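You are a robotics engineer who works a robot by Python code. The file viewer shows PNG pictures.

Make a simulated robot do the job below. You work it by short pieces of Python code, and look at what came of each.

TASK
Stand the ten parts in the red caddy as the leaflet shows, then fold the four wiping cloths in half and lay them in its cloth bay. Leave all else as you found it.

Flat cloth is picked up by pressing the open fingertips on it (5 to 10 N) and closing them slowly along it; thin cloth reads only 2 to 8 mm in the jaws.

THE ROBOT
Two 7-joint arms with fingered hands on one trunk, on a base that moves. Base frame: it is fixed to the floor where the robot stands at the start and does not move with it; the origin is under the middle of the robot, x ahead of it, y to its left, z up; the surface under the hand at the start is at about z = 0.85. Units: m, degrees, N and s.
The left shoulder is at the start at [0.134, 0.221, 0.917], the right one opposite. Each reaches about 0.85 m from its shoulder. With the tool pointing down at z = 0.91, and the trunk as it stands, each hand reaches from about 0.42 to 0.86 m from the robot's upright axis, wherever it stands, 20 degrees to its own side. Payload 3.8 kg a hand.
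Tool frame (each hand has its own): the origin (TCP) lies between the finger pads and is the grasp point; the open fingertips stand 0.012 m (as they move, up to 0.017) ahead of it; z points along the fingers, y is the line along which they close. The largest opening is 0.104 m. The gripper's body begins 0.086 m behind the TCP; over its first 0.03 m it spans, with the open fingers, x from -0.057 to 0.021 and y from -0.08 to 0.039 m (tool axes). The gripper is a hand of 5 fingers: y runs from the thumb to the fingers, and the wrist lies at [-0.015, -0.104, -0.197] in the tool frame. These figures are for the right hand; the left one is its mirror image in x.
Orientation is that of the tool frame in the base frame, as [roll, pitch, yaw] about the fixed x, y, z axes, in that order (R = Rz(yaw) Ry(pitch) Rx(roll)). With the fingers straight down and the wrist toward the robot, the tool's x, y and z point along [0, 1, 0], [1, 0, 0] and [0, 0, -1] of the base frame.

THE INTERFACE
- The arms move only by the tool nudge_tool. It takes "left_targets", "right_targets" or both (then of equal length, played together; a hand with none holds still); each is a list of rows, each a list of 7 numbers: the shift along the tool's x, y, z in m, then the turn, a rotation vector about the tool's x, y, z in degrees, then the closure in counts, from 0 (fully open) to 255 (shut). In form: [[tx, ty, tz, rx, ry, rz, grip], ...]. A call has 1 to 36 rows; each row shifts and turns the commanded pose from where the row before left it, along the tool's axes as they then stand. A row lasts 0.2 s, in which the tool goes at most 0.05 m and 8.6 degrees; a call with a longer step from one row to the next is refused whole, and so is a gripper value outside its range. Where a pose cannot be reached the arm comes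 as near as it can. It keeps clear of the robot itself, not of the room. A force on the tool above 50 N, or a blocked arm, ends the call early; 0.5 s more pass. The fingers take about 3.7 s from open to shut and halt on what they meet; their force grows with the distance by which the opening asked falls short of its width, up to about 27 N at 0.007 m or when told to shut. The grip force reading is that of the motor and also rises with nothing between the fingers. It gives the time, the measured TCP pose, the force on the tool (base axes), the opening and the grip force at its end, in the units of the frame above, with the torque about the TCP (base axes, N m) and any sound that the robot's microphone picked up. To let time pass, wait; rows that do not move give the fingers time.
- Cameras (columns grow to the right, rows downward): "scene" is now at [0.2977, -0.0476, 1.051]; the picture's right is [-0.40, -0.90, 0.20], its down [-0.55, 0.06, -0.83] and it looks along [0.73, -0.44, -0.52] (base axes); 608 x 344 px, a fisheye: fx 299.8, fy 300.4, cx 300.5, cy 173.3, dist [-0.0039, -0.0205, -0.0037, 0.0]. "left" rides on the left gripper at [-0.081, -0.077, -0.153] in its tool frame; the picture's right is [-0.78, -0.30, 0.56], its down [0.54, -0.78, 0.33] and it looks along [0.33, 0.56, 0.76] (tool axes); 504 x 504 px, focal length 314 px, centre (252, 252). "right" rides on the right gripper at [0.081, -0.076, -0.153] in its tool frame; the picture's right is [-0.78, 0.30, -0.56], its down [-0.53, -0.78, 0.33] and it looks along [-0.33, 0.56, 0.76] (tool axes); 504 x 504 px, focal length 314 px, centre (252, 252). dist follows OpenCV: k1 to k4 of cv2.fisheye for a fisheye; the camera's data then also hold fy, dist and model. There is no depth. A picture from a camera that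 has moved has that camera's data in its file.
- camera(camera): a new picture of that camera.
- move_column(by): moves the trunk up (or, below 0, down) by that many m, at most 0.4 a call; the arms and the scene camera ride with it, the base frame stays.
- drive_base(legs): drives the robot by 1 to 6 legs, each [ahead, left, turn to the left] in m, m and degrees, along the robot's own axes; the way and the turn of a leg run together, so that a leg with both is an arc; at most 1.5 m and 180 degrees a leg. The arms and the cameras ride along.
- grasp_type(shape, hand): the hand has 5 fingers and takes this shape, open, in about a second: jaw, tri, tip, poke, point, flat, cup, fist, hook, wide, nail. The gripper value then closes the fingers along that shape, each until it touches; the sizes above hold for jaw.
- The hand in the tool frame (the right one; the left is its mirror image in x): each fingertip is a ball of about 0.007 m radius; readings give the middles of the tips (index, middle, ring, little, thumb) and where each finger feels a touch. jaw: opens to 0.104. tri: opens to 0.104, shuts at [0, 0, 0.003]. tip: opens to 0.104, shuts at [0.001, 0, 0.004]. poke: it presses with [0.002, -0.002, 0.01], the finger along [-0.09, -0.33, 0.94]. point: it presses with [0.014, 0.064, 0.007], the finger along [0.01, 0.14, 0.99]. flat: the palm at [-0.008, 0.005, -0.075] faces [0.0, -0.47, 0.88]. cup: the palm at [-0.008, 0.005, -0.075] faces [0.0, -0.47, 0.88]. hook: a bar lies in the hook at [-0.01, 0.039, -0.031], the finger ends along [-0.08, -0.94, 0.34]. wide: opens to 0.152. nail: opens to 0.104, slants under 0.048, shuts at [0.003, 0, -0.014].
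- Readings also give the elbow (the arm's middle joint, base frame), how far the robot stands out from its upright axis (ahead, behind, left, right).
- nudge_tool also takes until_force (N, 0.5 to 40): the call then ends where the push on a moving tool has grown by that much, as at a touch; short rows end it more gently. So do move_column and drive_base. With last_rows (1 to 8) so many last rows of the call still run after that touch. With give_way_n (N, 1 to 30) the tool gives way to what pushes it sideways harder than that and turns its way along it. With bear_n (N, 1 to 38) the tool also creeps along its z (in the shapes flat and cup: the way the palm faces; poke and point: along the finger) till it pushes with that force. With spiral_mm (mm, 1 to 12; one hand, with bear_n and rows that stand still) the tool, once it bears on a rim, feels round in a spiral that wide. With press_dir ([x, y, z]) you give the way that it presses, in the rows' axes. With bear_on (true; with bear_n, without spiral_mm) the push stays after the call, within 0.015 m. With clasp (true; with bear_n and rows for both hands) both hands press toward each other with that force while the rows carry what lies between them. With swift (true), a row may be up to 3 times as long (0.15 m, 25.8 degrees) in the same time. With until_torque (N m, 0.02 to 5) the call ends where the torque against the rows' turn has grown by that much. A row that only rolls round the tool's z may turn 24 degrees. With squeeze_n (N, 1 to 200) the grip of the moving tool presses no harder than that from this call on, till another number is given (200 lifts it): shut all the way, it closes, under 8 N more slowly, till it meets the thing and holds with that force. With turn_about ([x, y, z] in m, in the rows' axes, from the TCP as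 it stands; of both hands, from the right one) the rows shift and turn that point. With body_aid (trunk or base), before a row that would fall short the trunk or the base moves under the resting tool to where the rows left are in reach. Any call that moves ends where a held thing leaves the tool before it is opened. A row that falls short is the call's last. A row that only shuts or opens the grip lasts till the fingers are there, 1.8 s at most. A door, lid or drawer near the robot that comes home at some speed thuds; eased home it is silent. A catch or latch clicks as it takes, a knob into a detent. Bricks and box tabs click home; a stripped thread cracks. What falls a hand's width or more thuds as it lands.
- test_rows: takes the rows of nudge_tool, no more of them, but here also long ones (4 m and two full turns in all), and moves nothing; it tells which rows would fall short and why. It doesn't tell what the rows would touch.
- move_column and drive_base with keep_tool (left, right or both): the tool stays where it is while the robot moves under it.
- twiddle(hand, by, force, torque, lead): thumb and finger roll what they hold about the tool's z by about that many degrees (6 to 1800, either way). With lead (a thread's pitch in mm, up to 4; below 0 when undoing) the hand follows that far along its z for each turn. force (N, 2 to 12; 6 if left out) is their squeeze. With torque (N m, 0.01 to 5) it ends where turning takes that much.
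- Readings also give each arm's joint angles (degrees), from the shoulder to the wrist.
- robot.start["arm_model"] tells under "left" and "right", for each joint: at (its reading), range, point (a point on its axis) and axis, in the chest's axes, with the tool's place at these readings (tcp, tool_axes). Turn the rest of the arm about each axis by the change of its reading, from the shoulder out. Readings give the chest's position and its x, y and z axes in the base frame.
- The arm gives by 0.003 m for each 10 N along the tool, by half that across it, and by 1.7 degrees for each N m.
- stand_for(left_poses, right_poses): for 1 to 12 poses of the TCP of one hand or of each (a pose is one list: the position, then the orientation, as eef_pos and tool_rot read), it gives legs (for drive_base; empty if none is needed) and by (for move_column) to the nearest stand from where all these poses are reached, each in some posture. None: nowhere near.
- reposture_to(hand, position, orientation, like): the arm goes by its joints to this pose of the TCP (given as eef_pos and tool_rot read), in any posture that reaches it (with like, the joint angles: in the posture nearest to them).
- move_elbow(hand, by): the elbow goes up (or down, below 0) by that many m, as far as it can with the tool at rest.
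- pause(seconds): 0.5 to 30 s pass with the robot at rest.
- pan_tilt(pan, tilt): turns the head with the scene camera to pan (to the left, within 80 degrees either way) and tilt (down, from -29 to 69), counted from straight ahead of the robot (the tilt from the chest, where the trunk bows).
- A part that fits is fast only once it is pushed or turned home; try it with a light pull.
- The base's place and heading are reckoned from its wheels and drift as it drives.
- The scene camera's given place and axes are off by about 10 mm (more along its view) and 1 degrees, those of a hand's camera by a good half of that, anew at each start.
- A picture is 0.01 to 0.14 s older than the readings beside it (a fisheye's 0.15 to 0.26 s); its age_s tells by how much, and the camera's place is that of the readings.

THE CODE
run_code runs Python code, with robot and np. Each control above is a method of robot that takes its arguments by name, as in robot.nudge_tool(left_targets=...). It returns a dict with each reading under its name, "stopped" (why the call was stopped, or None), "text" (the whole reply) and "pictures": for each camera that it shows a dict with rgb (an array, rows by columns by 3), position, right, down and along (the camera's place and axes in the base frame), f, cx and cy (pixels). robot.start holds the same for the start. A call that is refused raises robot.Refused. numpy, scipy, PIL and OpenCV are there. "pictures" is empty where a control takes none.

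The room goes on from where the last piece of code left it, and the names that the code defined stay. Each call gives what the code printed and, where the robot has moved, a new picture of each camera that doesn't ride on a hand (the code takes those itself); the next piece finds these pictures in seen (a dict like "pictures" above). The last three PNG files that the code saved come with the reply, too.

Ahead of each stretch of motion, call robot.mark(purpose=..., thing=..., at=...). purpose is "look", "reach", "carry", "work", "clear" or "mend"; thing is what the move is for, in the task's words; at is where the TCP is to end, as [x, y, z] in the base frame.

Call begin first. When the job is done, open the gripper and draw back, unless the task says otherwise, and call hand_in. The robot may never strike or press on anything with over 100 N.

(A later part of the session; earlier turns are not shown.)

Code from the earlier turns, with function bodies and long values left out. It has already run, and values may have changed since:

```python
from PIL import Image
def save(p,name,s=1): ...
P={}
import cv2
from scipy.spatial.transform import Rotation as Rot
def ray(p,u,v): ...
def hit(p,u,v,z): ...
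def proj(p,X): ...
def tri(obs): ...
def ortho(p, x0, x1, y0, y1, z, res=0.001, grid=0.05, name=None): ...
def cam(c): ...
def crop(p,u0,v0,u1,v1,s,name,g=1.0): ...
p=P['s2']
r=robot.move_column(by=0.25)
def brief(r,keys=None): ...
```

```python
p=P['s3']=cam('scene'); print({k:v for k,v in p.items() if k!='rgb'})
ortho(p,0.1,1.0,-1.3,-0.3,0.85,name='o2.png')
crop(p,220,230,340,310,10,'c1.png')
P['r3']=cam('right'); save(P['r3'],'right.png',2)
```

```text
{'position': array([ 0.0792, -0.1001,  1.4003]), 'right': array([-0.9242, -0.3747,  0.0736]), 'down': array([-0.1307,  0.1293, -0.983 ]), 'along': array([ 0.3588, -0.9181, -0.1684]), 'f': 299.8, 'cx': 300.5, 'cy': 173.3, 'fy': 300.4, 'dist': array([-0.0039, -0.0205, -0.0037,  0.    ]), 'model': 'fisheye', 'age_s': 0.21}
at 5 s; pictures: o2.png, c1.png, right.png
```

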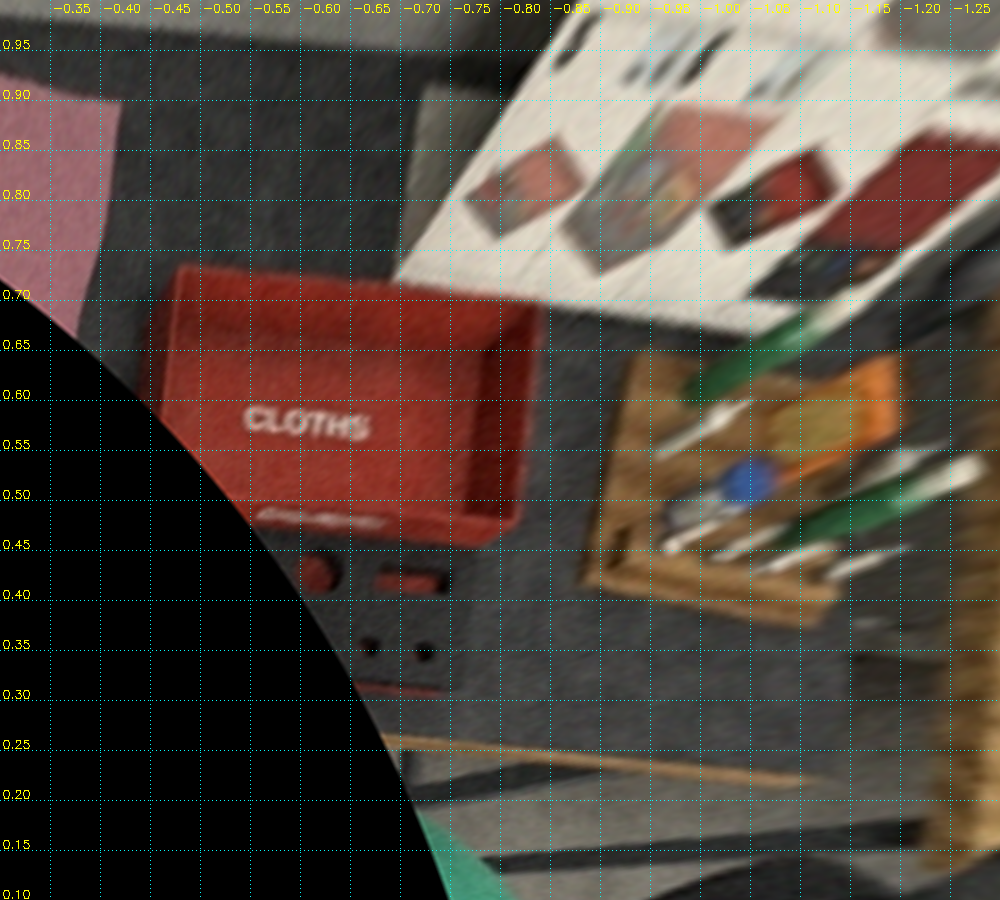

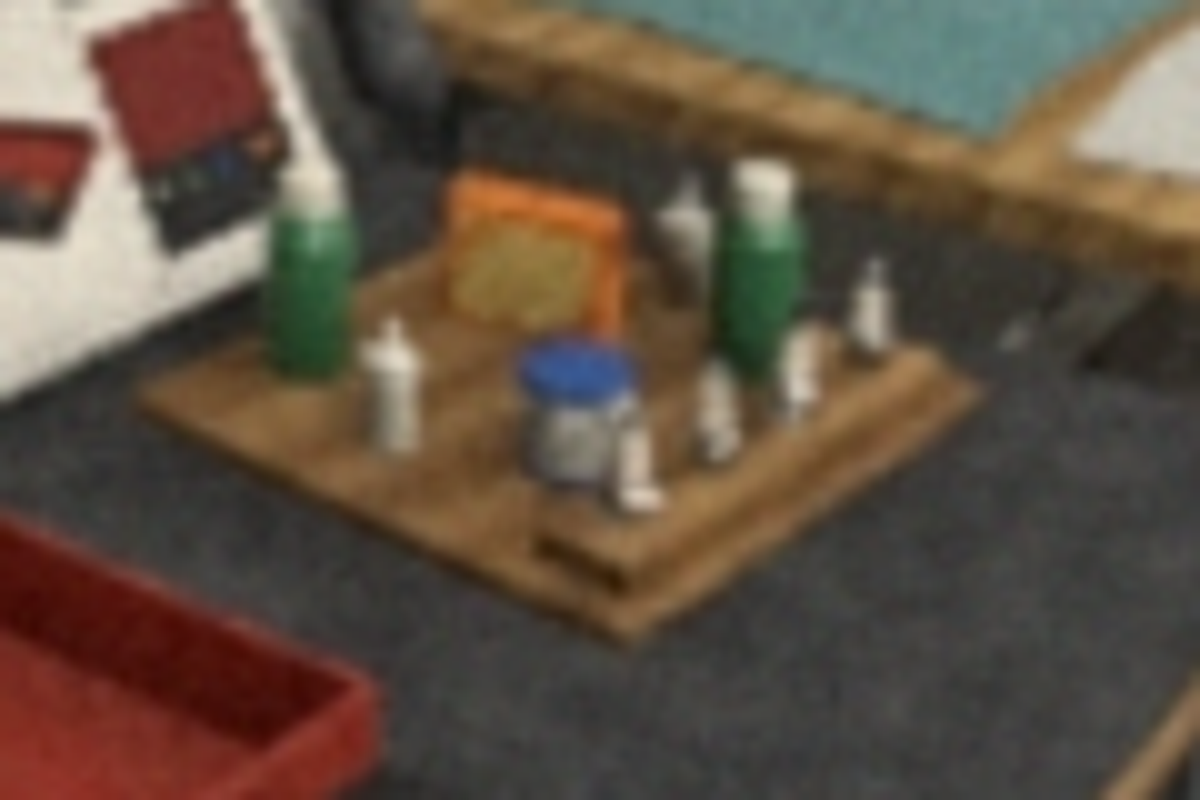

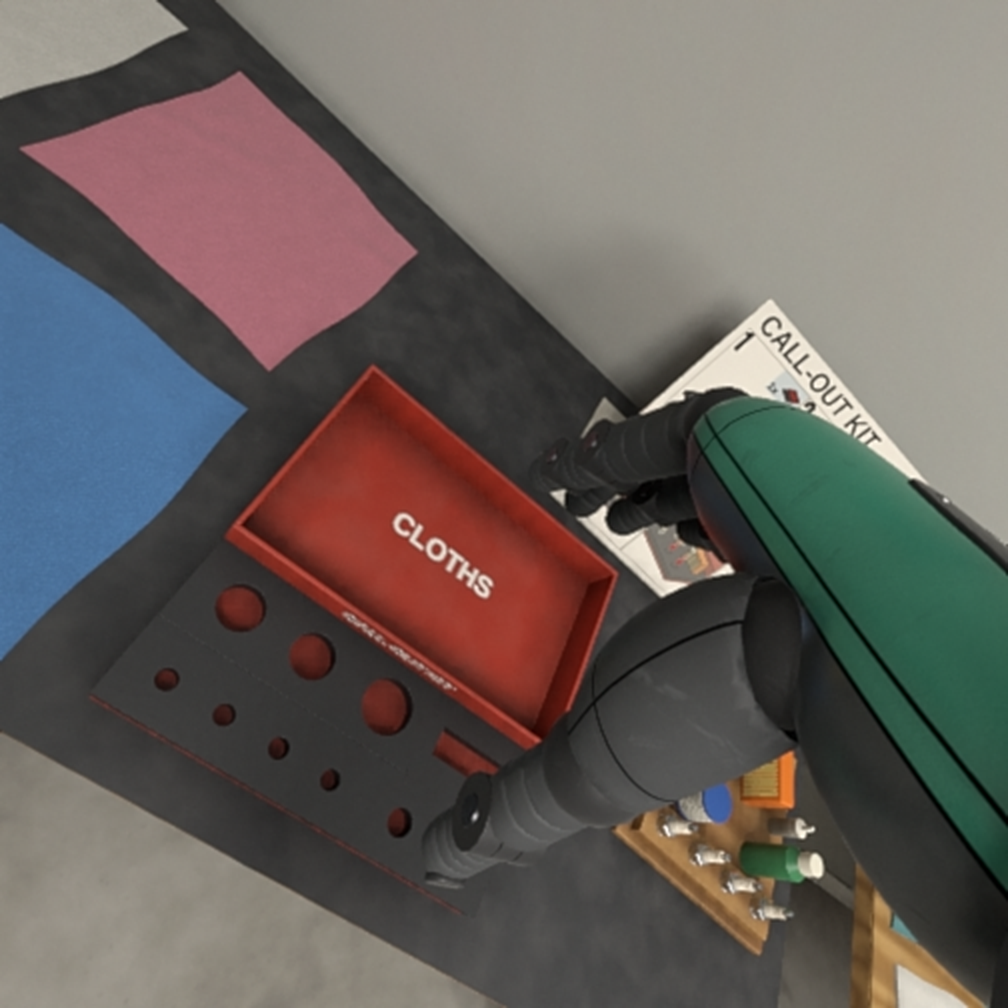

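```python
from scipy.optimize import least_squares
AM=robot.start['arm_model']
def fk_chest(side,q,pts=False):
    m=AM[side]; R=np.eye(3); t=np.zeros(3); out=[]
    for i in range(7):
        a=np.array(m['axis'][i]); a/=np.linalg.norm(a); pt=np.array(m['point'][i])
        out.append(R@pt+t)
        Ri=Rot.from_rotvec(a*np.radians(q[i]-m['at'][i])).as_matrix()
        t=R@(pt-Ri@pt)+t; R=R@Ri
    Rt=R@np.array(m['tool_axes']).T; pt=R@np.array(m['tcp'])+t
    return (pt,Rt,np.array(out)) if pts else (pt,Rt)
def chest(r): return np.array(r['chest position']),np.array(r['chest axes']).T
def fk(side,q,ch,pts=False):
    c,C=ch; o=fk_chest(side,q,True)
    return (C@o[0]+c,C@o[1],o[2]@C.T+c) if pts else (C@o[0]+c,C@o[1])
def Rm(e): return Rot.from_euler('xyz',e,degrees=True).as_matrix()
def eul(R): return Rot.from_matrix(R).as_euler('xyz',degrees=True)
def Rdown(yaw=0,tilt=0,side_tilt=0):
    # yaw: heading of tool y (thumb->fingers) from base x, tilt>0: fingers (tool z) lean forward along tool y
    R=Rm([180,0,90+yaw])
    return R@Rot.from_rotvec([np.radians(-tilt),0,0]).as_matrix()@Rot.from_rotvec([0,np.radians(side_tilt),0]).as_matrix()
def ik(side,pos,R,ch,q0,w=0.002):
    rg=np.array(AM[side]['range']); q0=np.clip(np.array(q0,float),rg[:,0]+1,rg[:,1]-1)
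    def f(q):
        p,Rq=fk(side,q,ch)
        return np.r_[(p-pos)*100,Rot.from_matrix(Rq@R.T).as_rotvec()*20,(q-q0)*w]
    s=least_squares(f,q0,bounds=(rg[:,0],rg[:,1]))
    p,Rq=fk(side,s.x,ch)
    return s.x,np.linalg.norm(p-pos),np.degrees(np.linalg.norm(Rot.from_matrix(Rq@R.T).as_rotvec()))
print(fk('right',r['right_joint angles'],chest(r)),r['right_eef_pos'])
print(Rdown(0,20))
def chest_at(x,y,h,r=r):
    c,C=chest(r); b=r['robot x, y, heading']
    Rz=Rm([0,0,h-b[2]]); return Rz@(c-np.array([b[0],b[1],0]))+[x,y,0],Rz@C
for st in [(-0.065,-0.62,-6),(-0.07,-0.68,-6),(-0.07,-0.56,-6)]:
    ch=chest_at(*st); print(st)
    for pos in [(0.37,-0.44,0.93),(0.44,-0.45,0.96),(0.33,-0.69,0.93),(0.61,-0.97,0.95),(0.55,-1.08,0.92),(0.42,-1.09,0.92),(0.44,-0.92,0.92)]:
        for yaw in (-6,20):
            q,e,ea=ik('right',np.array(pos),Rdown(yaw),ch,r['right_joint angles'])
            print(pos,yaw,q.round(),round(e,3),round(ea,1))
```

```text
(array([ 0.3465, -0.4872,  1.2226]), array([[ 0.0069,  0.9999, -0.0013],
       [ 1.    , -0.0069, -0.0017],
       [-0.0017, -0.0013, -0.9999]])) [0.3469, -0.4873, 1.2226]
[[ 0.      0.9397  0.342 ]
 [ 1.     -0.     -0.    ]
 [ 0.      0.342  -0.9397]]
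(-0.065, -0.62, -6)
(0.37, -0.44, 0.93) -6 [-66. 147.  63. 127.  47. -42. 112.] 0.171 30.3
(0.37, -0.44, 0.93) 20 [-66. 147.  61. 125.  42. -33.  94.] 0.161 23.4
(0.44, -0.45, 0.96) -6 [-66. 147.  65. 120.  50. -41. 106.] 0.17 29.9
(0.44, -0.45, 0.96) 20 [-66. 147.  64. 118.  47. -31.  87.] 0.161 23.3
(0.33, -0.69, 0.93) -6 [-66. 147.  57. 130.  49. -67. 110.] 0.013 3.6
(0.33, -0.69, 0.93) 20 [-66. 144.  56. 129.  46. -52.  86.] 0.0 0.0
(0.61, -0.97, 0.95) -6 [-66. 147.  41.  66. 100. -28.  35.] 0.016 3.1
(0.61, -0.97, 0.95) 20 [-66. 147.  36.  61. 147. -26. -29.] 0.021 4.4
(0.55, -1.08, 0.92) -6 [ 49.  27.  -6.  63.  29. -71.  -7.] 0.0 0.0
(0.55, -1.08, 0.92) 20 [ 57.  26.  -3.  47.  43. -74. -43.] 0.0 0.0
(0.42, -1.09, 0.92) -6 [ 19.  45.   2.  98.  44. -74.   4.] 0.0 0.0
(0.42, -1.09, 0.92) 20 [ 24.  44.   4.  87.  61. -78. -29.] 0.0 0.0
(0.44, -0.92, 0.92) -6 [ 24.  30. -13. 110.  24. -84.  21.] 0.0 0.0
(0.44, -0.92, 0.92) 20 [ 26.  33. -10. 104.  44. -80.  -8.] 0.0 0.0
(-0.07, -0.68, -6)
(0.37, -0.44, 0.93) -6 [-66. 147.  64. 127.  46. -39. 114.] 0.217 34.8
(0.37, -0.44, 0.93) 20 [-66. 147.  63. 126.  40. -30.  97.] 0.209 27.4
(0.44, -0.45, 0.96) -6 [-66. 147.  66. 121.  48. -38. 108.] 0.216 34.3
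(0.44, -0.45, 0.96) 20 [-66. 147.  65. 119.  44. -28.  91.] 0.209 27.3
(0.33, -0.69, 0.93) -6 [-66. 147.  60. 130.  49. -61. 110.] 0.044 11.0
(0.33, -0.69, 0.93) 20 [-66. 147.  57. 128.  46. -48.  89.] 0.025 5.5
(0.61, -0.97, 0.95) -6 [-66. 147.  45.  73.  85. -30.  51.] 0.028 5.1
(0.61, -0.97, 0.95) 20 [-66. 147.  42.  68. 127. -23.  -9.] 0.028 5.4
(0.55, -1.08, 0.92) -6 [ 47.  24. -10.  70.  25. -73.   0.] 0.0 0.0
(0.55, -1.08, 0.92) 20 [ 52.  24.  -7.  59.  42. -75. -33.] 0.0 0.0
(0.42, -1.09, 0.92) -6 [ 19.  41.  -2. 104.  37. -78.  11.] 0.0 0.0
(0.42, -1.09, 0.92) 20 [ 23.  42.  -0.  96.  56. -78. -21.] 0.0 0.0
(0.44, -0.92, 0.92) -6 [-66. 132.  51. 110.  53. -49.  80.] 0.0 0.0
(0.44, -0.92, 0.92) 20 [ 28.  27. -16. 106.  37. -82.  -2.] 0.0 0.0
(-0.07, -0.56, -6)
(0.37, -0.44, 0.93) -6 [-66. 147.  62. 126.  48. -46. 110.] 0.129 25.2
(0.37, -0.44, 0.93) 20 [-66. 147.  60. 124.  44. -35.  91.] 0.118 18.8
(0.44, -0.45, 0.96) -6 [-66. 147.  64. 118.  51. -44. 103.] 0.13 24.9
(0.44, -0.45, 0.96) 20 [-66. 147.  63. 116.  50. -33.  83.] 0.119 18.9
(0.33, -0.69, 0.93) -6 [-66. 140.  55. 132.  46. -68. 105.] 0.0 0.0
(0.33, -0.69, 0.93) 20 [ 18.  26. -27. 131.  24. -91.  17.] 0.0 0.0
(0.61, -0.97, 0.95) -6 [-66. 147.  34.  59. 119. -25.  17.] 0.018 3.4
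(0.61, -0.97, 0.95) 20 [-66. 147.  30.  54. 164. -28. -44.] 0.027 5.7
(0.55, -1.08, 0.92) -6 [ 57.  28.  -3.  47.  31. -66. -18.] 0.0 0.0
(0.55, -1.08, 0.92) 20 [ 78.  27.   5.  12.  35. -66. -61.] 0.002 0.5
(0.42, -1.09, 0.92) -6 [ 23.  46.   5.  87.  48. -72.  -6.] 0.0 0.0
(0.42, -1.09, 0.92) 20 [ 31.  44.   5.  74.  62. -80. -40.] 0.0 0.0
(0.44, -0.92, 0.92) -6 [ 24.  35.  -8. 105.  30. -81.  15.] 0.0 0.0
(0.44, -0.92, 0.92) 20 [ 27.  36.  -5.  97.  50. -79. -16.] 0.0 0.0
at 5 s; pictures: none, as the robot has not moved
```

```python
qs=[35,30,-15,95,30,-75,10]
for st in [(-0.065,-0.62,-6),(-0.07,-0.56,-6)]:
    ch=chest_at(*st); print(st)
    for pos in [(0.37,-0.44,0.93),(0.44,-0.45,0.96),(0.33,-0.69,0.93),(0.61,-0.97,0.95),(0.55,-1.08,0.92),(0.42,-1.09,0.92),(0.44,-0.92,0.92)]:
        for yaw in (-25,-6,20,45):
            q,e,ea=ik('right',np.array(pos),Rdown(yaw),ch,qs)
            print(pos,yaw,q.round(),round(e,3),round(ea,1),fk('right',q,ch,True)[2][3].round(2))
```

```text
(-0.065, -0.62, -6)
(0.37, -0.44, 0.93) -25 [  73.  -23.  -85.   67.   30. -104.  102.] 0.0 0.1 [ 0.2  -0.73  1.12]
(0.37, -0.44, 0.93) -6 [  44.  -23.  -63.   78.   -8. -100.   64.] 0.0 0.0 [ 0.14 -0.73  1.02]
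(0.37, -0.44, 0.93) 20 [ 40. -18. -58.  86.  -1. -89.  36.] 0.0 0.0 [ 0.13 -0.75  1.  ]
(0.37, -0.44, 0.93) 45 [ 42. -13. -54.  87.  18. -81.  12.] 0.0 0.0 [ 0.14 -0.78  1.  ]
(0.44, -0.45, 0.96) -25 [ 85. -23. -90.  56.  44. -93.  98.] 0.004 1.2 [ 0.21 -0.73  1.17]
(0.44, -0.45, 0.96) -6 [ 60. -23. -61.  65.   5. -94.  64.] 0.0 0.0 [ 0.18 -0.73  1.07]
(0.44, -0.45, 0.96) 20 [ 50. -21. -50.  73.   5. -84.  31.] 0.0 0.0 [ 0.16 -0.74  1.04]
(0.44, -0.45, 0.96) 45 [ 52. -17. -47.  73.  23. -78.   5.] 0.0 0.0 [ 0.17 -0.76  1.04]
(0.33, -0.69, 0.93) -25 [  24.    7.  -47.  123.  -17. -114.   57.] 0.0 0.0 [ 0.06 -0.87  0.94]
(0.33, -0.69, 0.93) -6 [  22.   13.  -44.  128.   -4. -105.   44.] 0.0 0.0 [ 0.05 -0.9   0.94]
(0.33, -0.69, 0.93) 20 [ 23.  21. -39. 129.  17. -93.  25.] 0.0 0.0 [ 0.05 -0.95  0.95]
(0.33, -0.69, 0.93) 45 [ 27.  27. -35. 125.  40. -85.   2.] 0.0 0.0 [ 0.06 -0.98  0.97]
(0.61, -0.97, 0.95) -25 [ 61.  16. -23.  57.  12. -74.  28.] 0.0 0.0 [ 0.19 -0.94  1.08]
(0.61, -0.97, 0.95) -6 [ 61.  19. -21.  56.  25. -70.   6.] 0.0 0.0 [ 0.18 -0.96  1.08]
(0.61, -0.97, 0.95) 20 [ 67.  18. -16.  42.  41. -70. -30.] 0.0 0.0 [ 0.2  -0.96  1.1 ]
(0.61, -0.97, 0.95) 45 [ 83.  14.  -9.  11.  45. -71. -69.] 0.007 2.3 [ 0.22 -0.94  1.18]
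(0.55, -1.08, 0.92) -25 [ 49.  29. -14.  67.  20. -72.  20.] 0.0 0.0 [ 0.13 -1.    1.04]
(0.55, -1.08, 0.92) -6 [ 50.  31. -13.  63.  35. -69.  -4.] 0.0 0.0 [ 0.13 -1.01  1.05]
(0.55, -1.08, 0.92) 20 [ 58.  29.  -9.  47.  49. -72. -41.] 0.0 0.0 [ 0.15 -1.01  1.08]
(0.55, -1.08, 0.92) 45 [ 79.  25.  -5.  11.  48. -76. -80.] 0.005 1.6 [ 0.2  -0.99  1.17]
(0.42, -1.09, 0.92) -25 [ 19.  38.   3. 101.  25. -81.  22.] 0.0 0.0 [ 0.01 -1.03  1.  ]
(0.42, -1.09, 0.92) -6 [ 19.  41.   5.  98.  41. -77.   1.] 0.0 0.0 [ 0.01 -1.05  1.01]
(0.42, -1.09, 0.92) 20 [ 24.  42.   6.  87.  59. -80. -31.] 0.0 0.0 [ 0.03 -1.05  1.02]
(0.42, -1.09, 0.92) 45 [ 35.  40.   3.  73.  67. -91. -59.] 0.0 0.0 [ 0.06 -1.05  1.03]
(0.44, -0.92, 0.92) -25 [ 26.  25. -16. 110.   9. -92.  38.] 0.0 0.0 [ 0.06 -0.98  0.97]
(0.44, -0.92, 0.92) -6 [ 25.  31. -14. 110.  24. -84.  22.] 0.0 0.0 [ 0.04 -1.    0.98]
(0.44, -0.92, 0.92) 20 [ 27.  36. -12. 104.  46. -78.  -6.] 0.0 0.0 [ 0.04 -1.02  1.  ]
(0.44, -0.92, 0.92) 45 [ 32.  34. -11.  94.  61. -84. -35.] 0.0 0.0 [ 0.07 -1.02  1.01]
(-0.07, -0.56, -6)
(0.37, -0.44, 0.93) -25 [  39.  -22.  -57.   82.  -19. -109.   71.] 0.0 0.0 [ 0.12 -0.67  1.  ]
(0.37, -0.44, 0.93) -6 [  37.  -16.  -57.   91.  -12. -101.   55.] 0.0 0.0 [ 0.11 -0.7   0.99]
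(0.37, -0.44, 0.93) 20 [ 37.  -9. -54.  97.   3. -91.  33.] 0.0 0.0 [ 0.12 -0.74  0.98]
(0.37, -0.44, 0.93) 45 [ 40.  -4. -51.  97.  22. -83.  10.] 0.0 0.0 [ 0.13 -0.76  0.99]
(0.44, -0.45, 0.96) -25 [  52.  -23.  -52.   69.  -10. -104.   69.] 0.0 0.0 [ 0.16 -0.67  1.05]
(0.44, -0.45, 0.96) -6 [ 48. -18. -50.  79.  -7. -97.  51.] 0.0 0.0 [ 0.15 -0.69  1.03]
(0.44, -0.45, 0.96) 20 [ 47. -12. -48.  84.   9. -87.  28.] 0.0 0.0 [ 0.15 -0.73  1.02]
(0.44, -0.45, 0.96) 45 [ 50.  -8. -45.  82.  27. -81.   2.] 0.0 0.0 [ 0.16 -0.75  1.02]
(0.33, -0.69, 0.93) -25 [  20.   14.  -38.  128.  -11. -111.   52.] 0.0 0.0 [ 0.04 -0.85  0.94]
(0.33, -0.69, 0.93) -6 [  19.   21.  -34.  132.    3. -102.   40.] 0.0 0.0 [ 0.02 -0.88  0.95]
(0.33, -0.69, 0.93) 20 [ 20.  29. -29. 131.  26. -89.  20.] 0.0 0.0 [ 0.02 -0.93  0.96]
(0.33, -0.69, 0.93) 45 [ 23.  34. -26. 126.  48. -83.  -4.] 0.0 0.0 [ 0.03 -0.95  0.98]
(0.61, -0.97, 0.95) -25 [ 65.  19. -21.  47.  16. -69.  21.] 0.0 0.0 [ 0.19 -0.9   1.1 ]
(0.61, -0.97, 0.95) -6 [ 66.  21. -18.  44.  29. -66.  -3.] 0.0 0.0 [ 0.18 -0.91  1.1 ]
(0.61, -0.97, 0.95) 20 [ 82.  17. -10.  12.  40. -62. -47.] 0.001 0.3 [ 0.21 -0.9   1.18]
(0.61, -0.97, 0.95) 45 [ 82.  19. -11.  11.  49. -70. -73.] 0.02 6.0 [ 0.21 -0.9   1.18]
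(0.55, -1.08, 0.92) -25 [ 55.  31. -14.  54.  24. -66.  11.] 0.0 0.0 [ 0.14 -0.95  1.07]
(0.55, -1.08, 0.92) -6 [ 58.  32. -12.  47.  38. -65. -15.] 0.0 0.0 [ 0.14 -0.96  1.08]
(0.55, -1.08, 0.92) 20 [ 78.  28.  -6.  12.  45. -65. -60.] 0.002 0.5 [ 0.18 -0.95  1.16]
(0.55, -1.08, 0.92) 45 [ 78.  29.  -8.  11.  52. -73. -83.] 0.022 6.7 [ 0.18 -0.95  1.17]
(0.42, -1.09, 0.92) -25 [ 22.  41.   5.  92.  31. -77.  15.] 0.0 0.0 [ 0.01 -0.99  1.01]
(0.42, -1.09, 0.92) -6 [ 23.  44.   7.  87.  46. -74.  -8.] 0.0 0.0 [ 0.01 -1.    1.02]
(0.42, -1.09, 0.92) 20 [ 31.  43.   7.  74.  60. -80. -41.] 0.0 0.0 [ 0.04 -1.    1.04]
(0.42, -1.09, 0.92) 45 [ 45.  42.   2.  56.  65. -92. -70.] 0.0 0.0 [ 0.08 -1.    1.06]
(0.44, -0.92, 0.92) -25 [ 25.  30. -10. 106.  15. -88.  33.] 0.0 0.0 [ 0.04 -0.94  0.98]
(0.44, -0.92, 0.92) -6 [ 24.  35.  -8. 105.  31. -80.  15.] 0.0 0.0 [ 0.03 -0.96  0.99]
(0.44, -0.92, 0.92) 20 [ 27.  38.  -7.  97.  51. -78. -14.] 0.0 0.0 [ 0.04 -0.98  1.01]
(0.44, -0.92, 0.92) 45 [ 34.  35.  -6.  86.  64. -86. -44.] 0.0 0.0 [ 0.07 -0.97  1.02]
at 5 s; pictures: none, as the robot has not moved
```

```python
robot.mark(purpose='reach',thing='parts and red caddy',at=[0.22,-1.10,1.22])
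r=robot.drive_base(legs=[[-0.037,-0.586,-6.1]])
brief(r,['stopped','eef','rot','chest','trunk','joint','elbow','stands','robot'])
robot.mark(purpose='look',thing='leaflet and parts',at=r['right_eef_pos'])
r=robot.pan_tilt(pan=-12,tilt=36)
for c in ['scene','left','right']:
    P[c+'4']=p=cam(c); save(p,c+'.png',2 if c!='scene' else 2.5)
```

```text
stopped : None
left_eef_pos : [0.4853, -0.6792, 1.2663]
left_tool_rot : [179.9, 0.0, 83.9]
left_joint angles : [123.3, 8.7, -86.7, 66.7, -98.3, 88.5, -122.3]
left_elbow : [0.244, -0.3759, 1.3529]
right_eef_pos : [0.2264, -1.1007, 1.2242]
right_tool_rot : [-180.0, 0.1, 83.7]
right_joint angles : [-10.5, 76.3, 65.1, 109.4, 85.7, -104.3, 7.3]
right_elbow : [-0.0871, -1.093, 1.166]
trunk travel left (down, up) : [-0.285, 0.171]
robot x, y, heading : [-0.0698, -0.5815, -5.7]
stands out : [0.64, 0.32, 0.33, 0.57]
chest position : [-0.0742, -0.5798, 1.2135]
chest axes : [[0.9916, -0.1027, -0.079], [0.103, 0.9947, -0.0005], [0.0786, -0.0077, 0.9969]]
at 11 s; pictures: scene, scene.png, left.png, right.png
```

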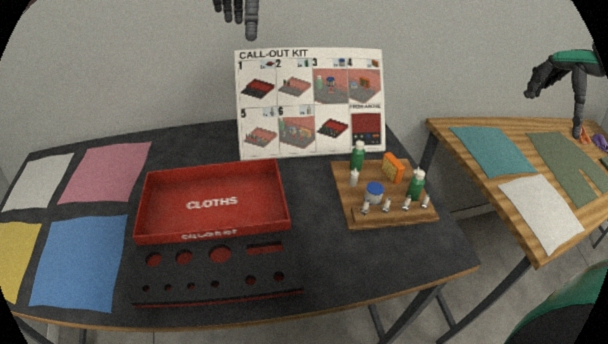

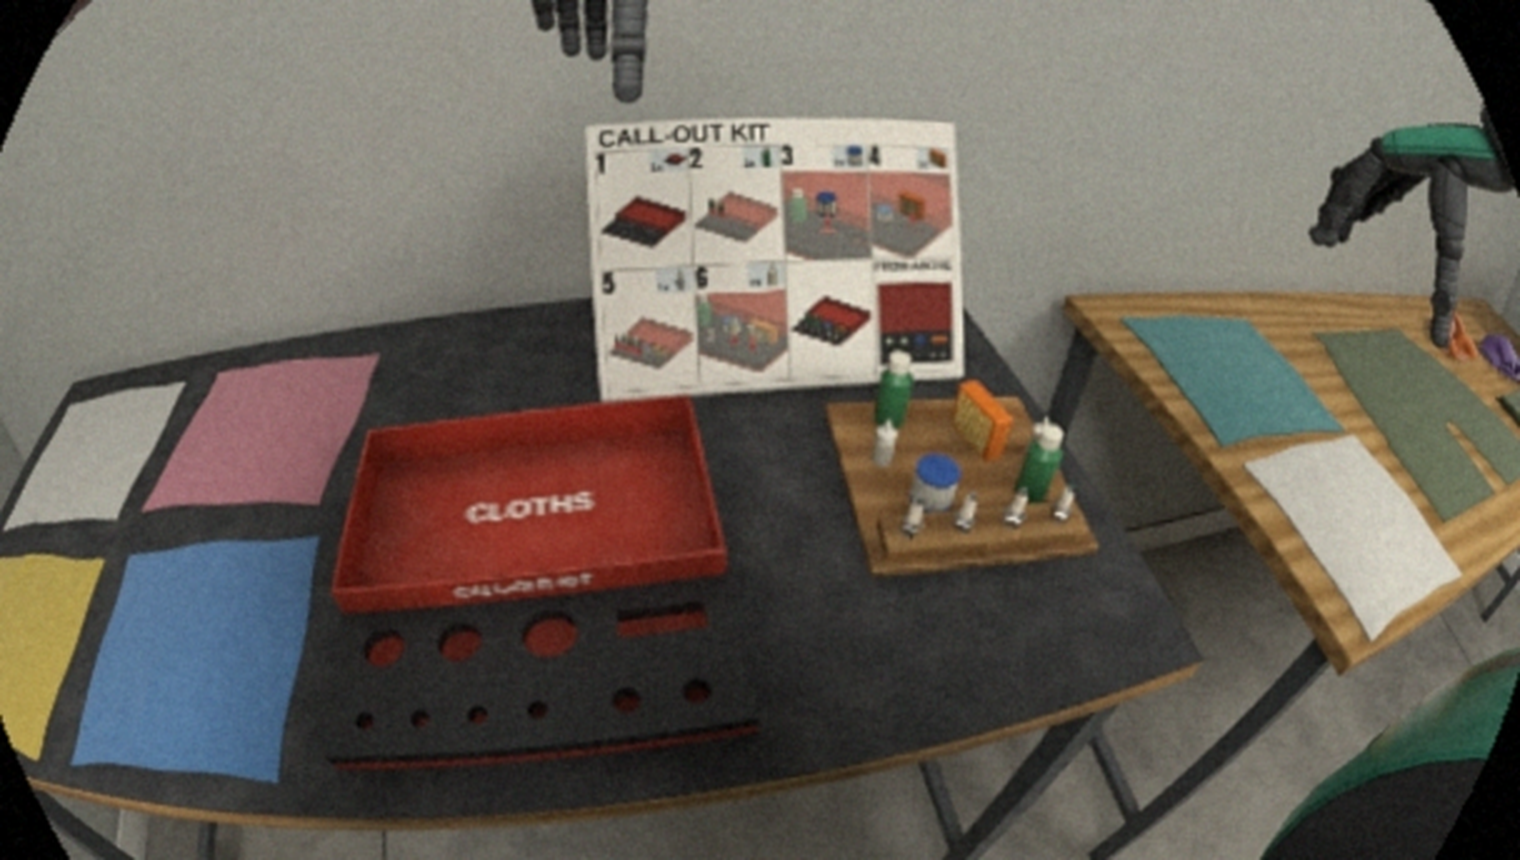

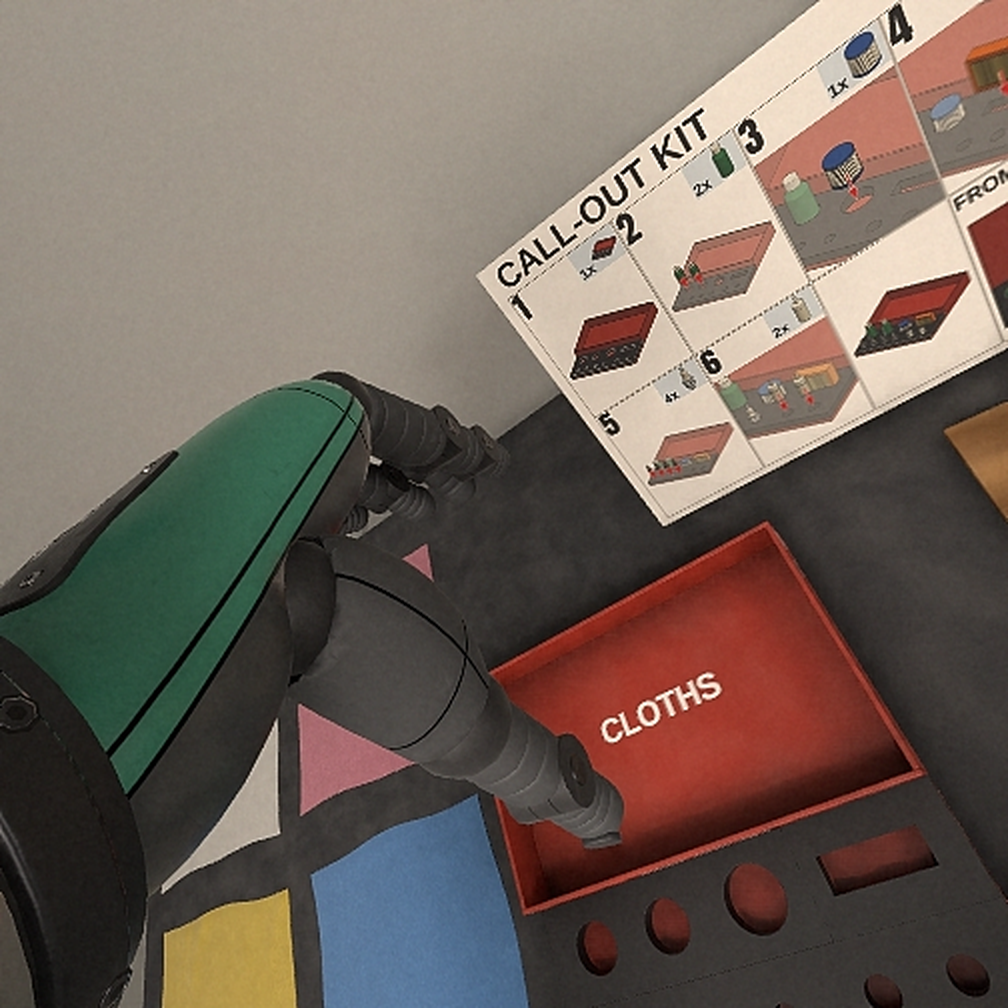

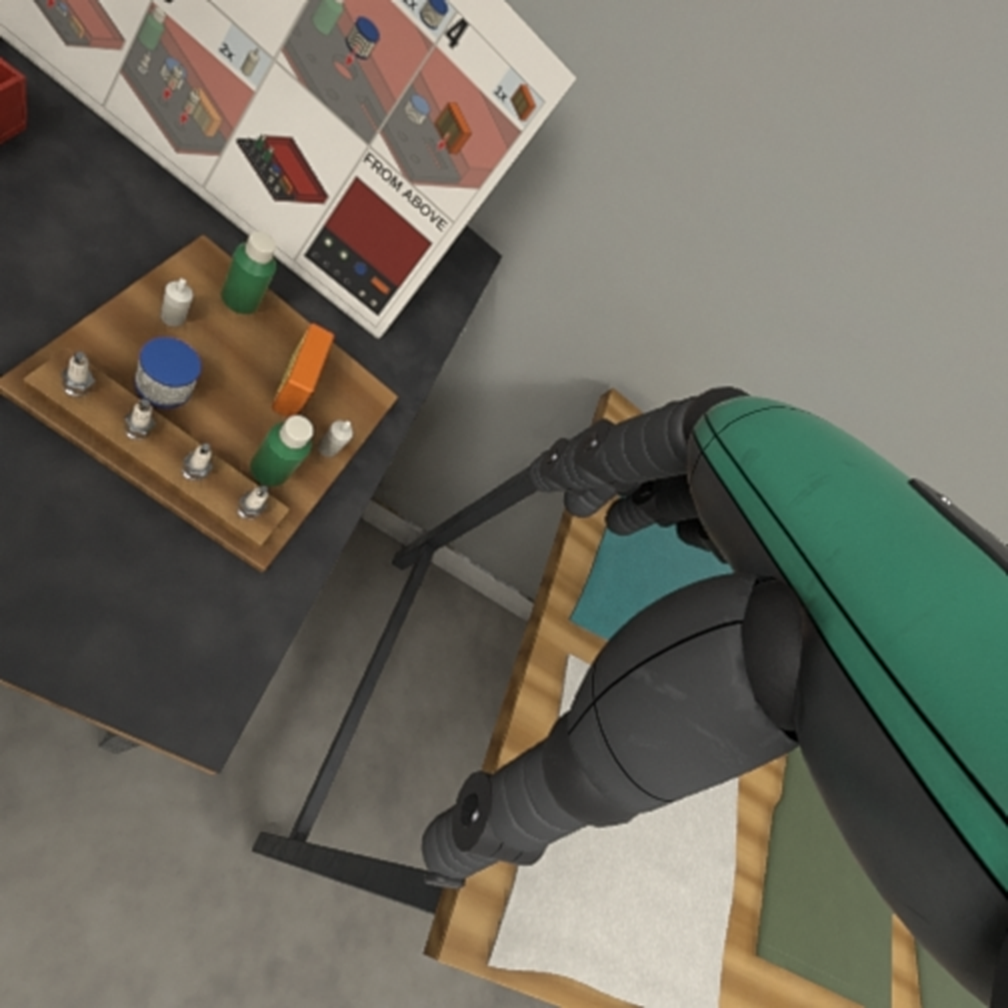

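```python
def camavg(c,n=6):
    ps=[cam(c) for i in range(n)]
    p=dict(ps[-1]); p['rgb']=np.mean([q['rgb'].astype(float) for q in ps],0).round().astype(np.uint8); return p
for c in ['scene','left','right']: P[c+'4']=camavg(c)
def rect(p,pts,W,H,name):
    M=cv2.getPerspectiveTransform(np.float32(pts),np.float32([[0,0],[W,0],[W,H],[0,H]]))
    Image.fromarray(cv2.warpPerspective(p['rgb'],M,(W,H),flags=cv2.INTER_LANCZOS4)).save(name)
rect(P['left4'],np.array([[477,273],[1008,-130],[1100,300],[667,525]])/2,1400,1100,'c1.png')
rect(P['right4'],np.array([[100,-320],[577,77],[378,337],[-10,10]])/2,1400,1100,'c2.png')
crop(P['right4'],0,100,220,300,6,'c3.png')
```

```text
at 11 s; pictures: c1.png, c2.png, c3.png
```

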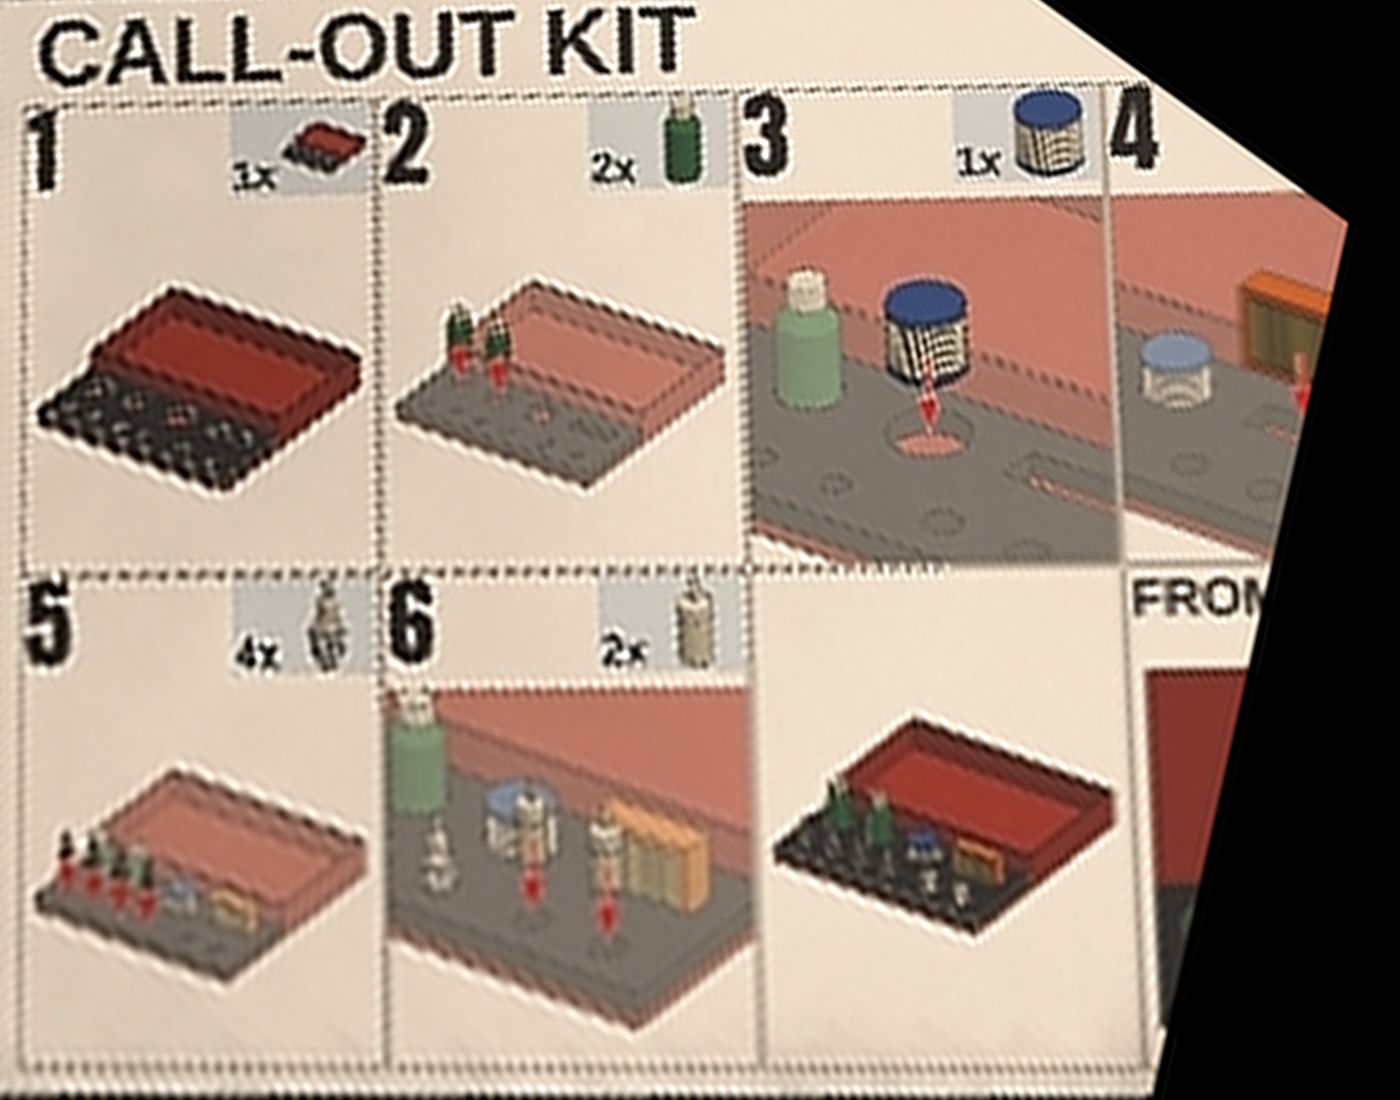

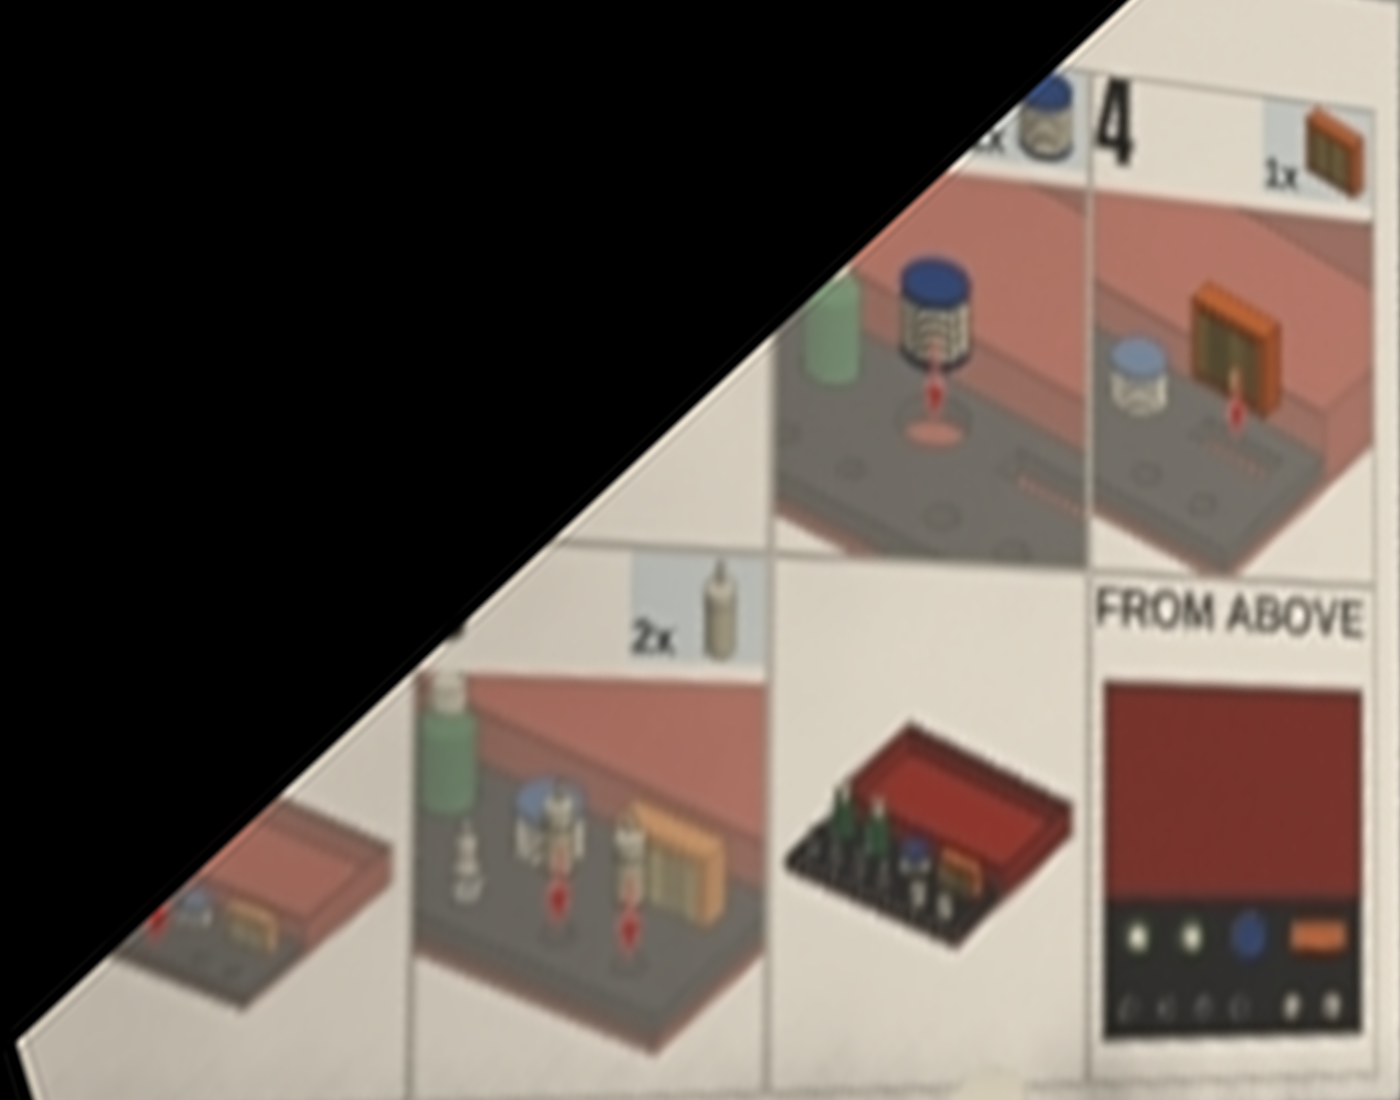

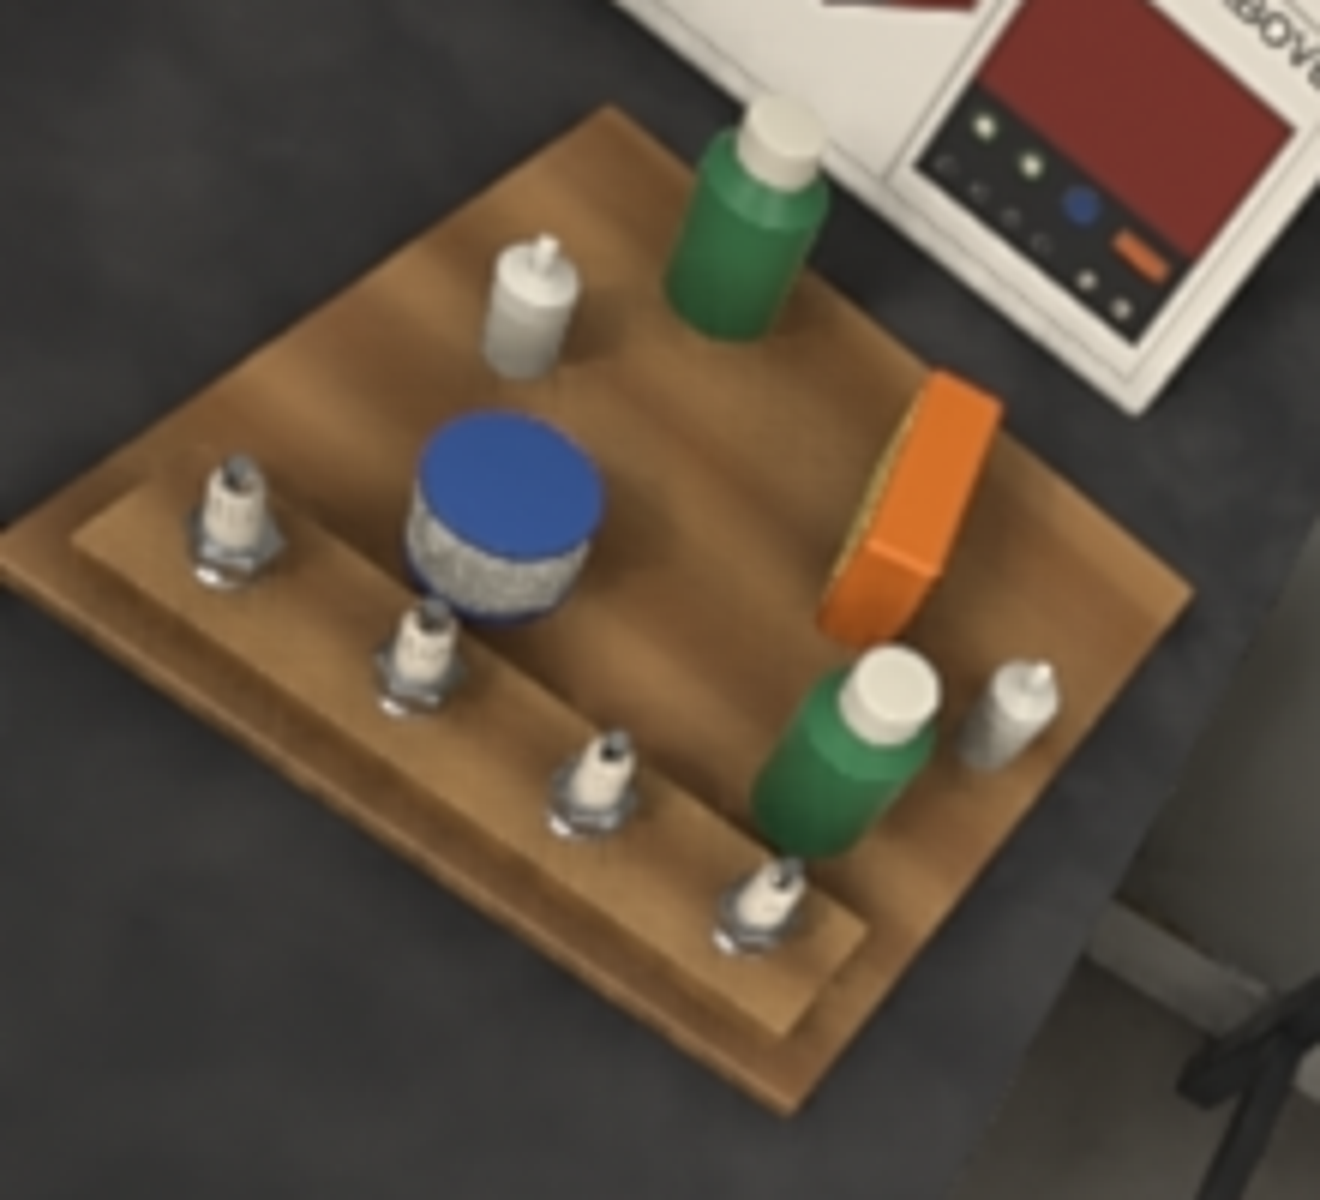

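```python
def T(*o):
    X,e=tri([(P[n],u/s,v/s) for n,u,v,s in o]); return X,e
print('BL',T(('right',531,166,2),('r3',373,366,2)))
print('FL',T(('right',362,351,2),('r3',226,538,2)))
print('h1',T(('right',369,494,2),('r3',241,608,2)))
print('h2',T(('right',480,580,2),('r3',312,656,2)))
print('s1',T(('right',260,602,2),('r3',167,679,2)))
print('s3',T(('right',444,727,2),('r3',278,747,2)))
print('blue',T(('right',350,217,2),('r3',248,409,2)))
print('pink',T(('right',378,174,2),('r3',271,371,2)))
print('BR',T(('scene4',692,397,2.5),('left4',768,522,2)))
print('FR',T(('scene4',726,552,2.5),('left4',923,772,2)))
print('FL',T(('scene4',334,592,2.5),('left4',525,913,2)))
print('cap1',T(('scene4',900,357,2.5),('right4',260,244,2)))
print('cap2',T(('scene4',1048,430,2.5),('right4',296,431,2)))
print('oil',T(('scene4',938,470,2.5),('right4',169,361,2)))
print('board FR',T(('scene4',1097,543,2.5),('right4',263,568,2)))
print('board BL',T(('scene4',828,404,2.5),('right4',203,236,2),('left4',945,429,2)))
a=ortho(P['r3'],0.25,0.5,-0.8,-0.35,0.875,res=0.0004,grid=0.05)
b=ortho(P['right'],0.25,0.5,-0.8,-0.35,0.875,res=0.0004,grid=0.05)
Image.fromarray(np.vstack([a,b])).save('o1.png')
a=ortho(P['left4'],0.25,0.5,-0.8,-0.35,0.875,res=0.0004,grid=0.05)
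b=ortho(P['scene4'],0.25,0.5,-0.8,-0.35,0.875,res=0.0004,grid=0.05)
Image.fromarray(np.vstack([a,b])).save('o2.png')
```

```text
BL (array([ 0.6567, -0.4387,  0.9074]), [array([0.3, 0.3]), array([-0.2, -0.2])])
FL (array([ 0.4383, -0.4137,  0.9268]), [array([1. , 0.8]), array([-0.6, -0.4])])
h1 (array([ 0.4159, -0.4521,  0.8733]), [array([0.5, 0.6]), array([-0.3, -0.3])])
h2 (array([ 0.4072, -0.5177,  0.8758]), [array([-0. , -0.1]), array([0.1, 0.1])])
s1 (array([ 0.3504, -0.4346,  0.8687]), [array([0.4, 0.4]), array([-0.2, -0.2])])
s3 (array([ 0.3382, -0.5258,  0.8752]), [array([-0.1, -0.6]), array([0. , 0.3])])
blue (array([ 0.5785, -0.3708,  0.8525]), [array([0.9, 0.6]), array([-0.6, -0.3])])
pink (array([ 0.6266, -0.3674,  0.8516]), [array([0.6, 0.4]), array([-0.4, -0.3])])
BR (array([ 0.6135, -0.7527,  0.9047]), [array([4.1, 0.4]), array([-6.2,  1.9])])
FR (array([ 0.4163, -0.7271,  0.9081]), [array([4.5, 0.2]), array([-7.6,  1.1])])
FL (array([ 0.4588, -0.4093,  0.9029]), [array([2.8, 1.1]), array([-3.7,  0.9])])
cap1 (array([ 0.5886, -0.9533,  0.923 ]), [array([1.2, 2.5]), array([ 0.8, -4. ])])
cap2 (array([ 0.4479, -1.0472,  0.915 ]), [array([2.6, 3.8]), array([ 1.2, -6.5])])
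oil (array([ 0.4675, -0.94  ,  0.8804]), [array([1.7, 2.8]), array([ 0.8, -4.6])])
board FR (array([ 0.3598, -1.0783,  0.8369]), [array([3.2, 3.7]), array([ 1., -7.])])
board BL (array([ 0.6118, -0.9021,  0.8603]), [array([5.5, 1.4]), array([-0.9, -2.5]), array([-8.4,  1.8])])
at 11 s; pictures: o1.png, o2.png
```

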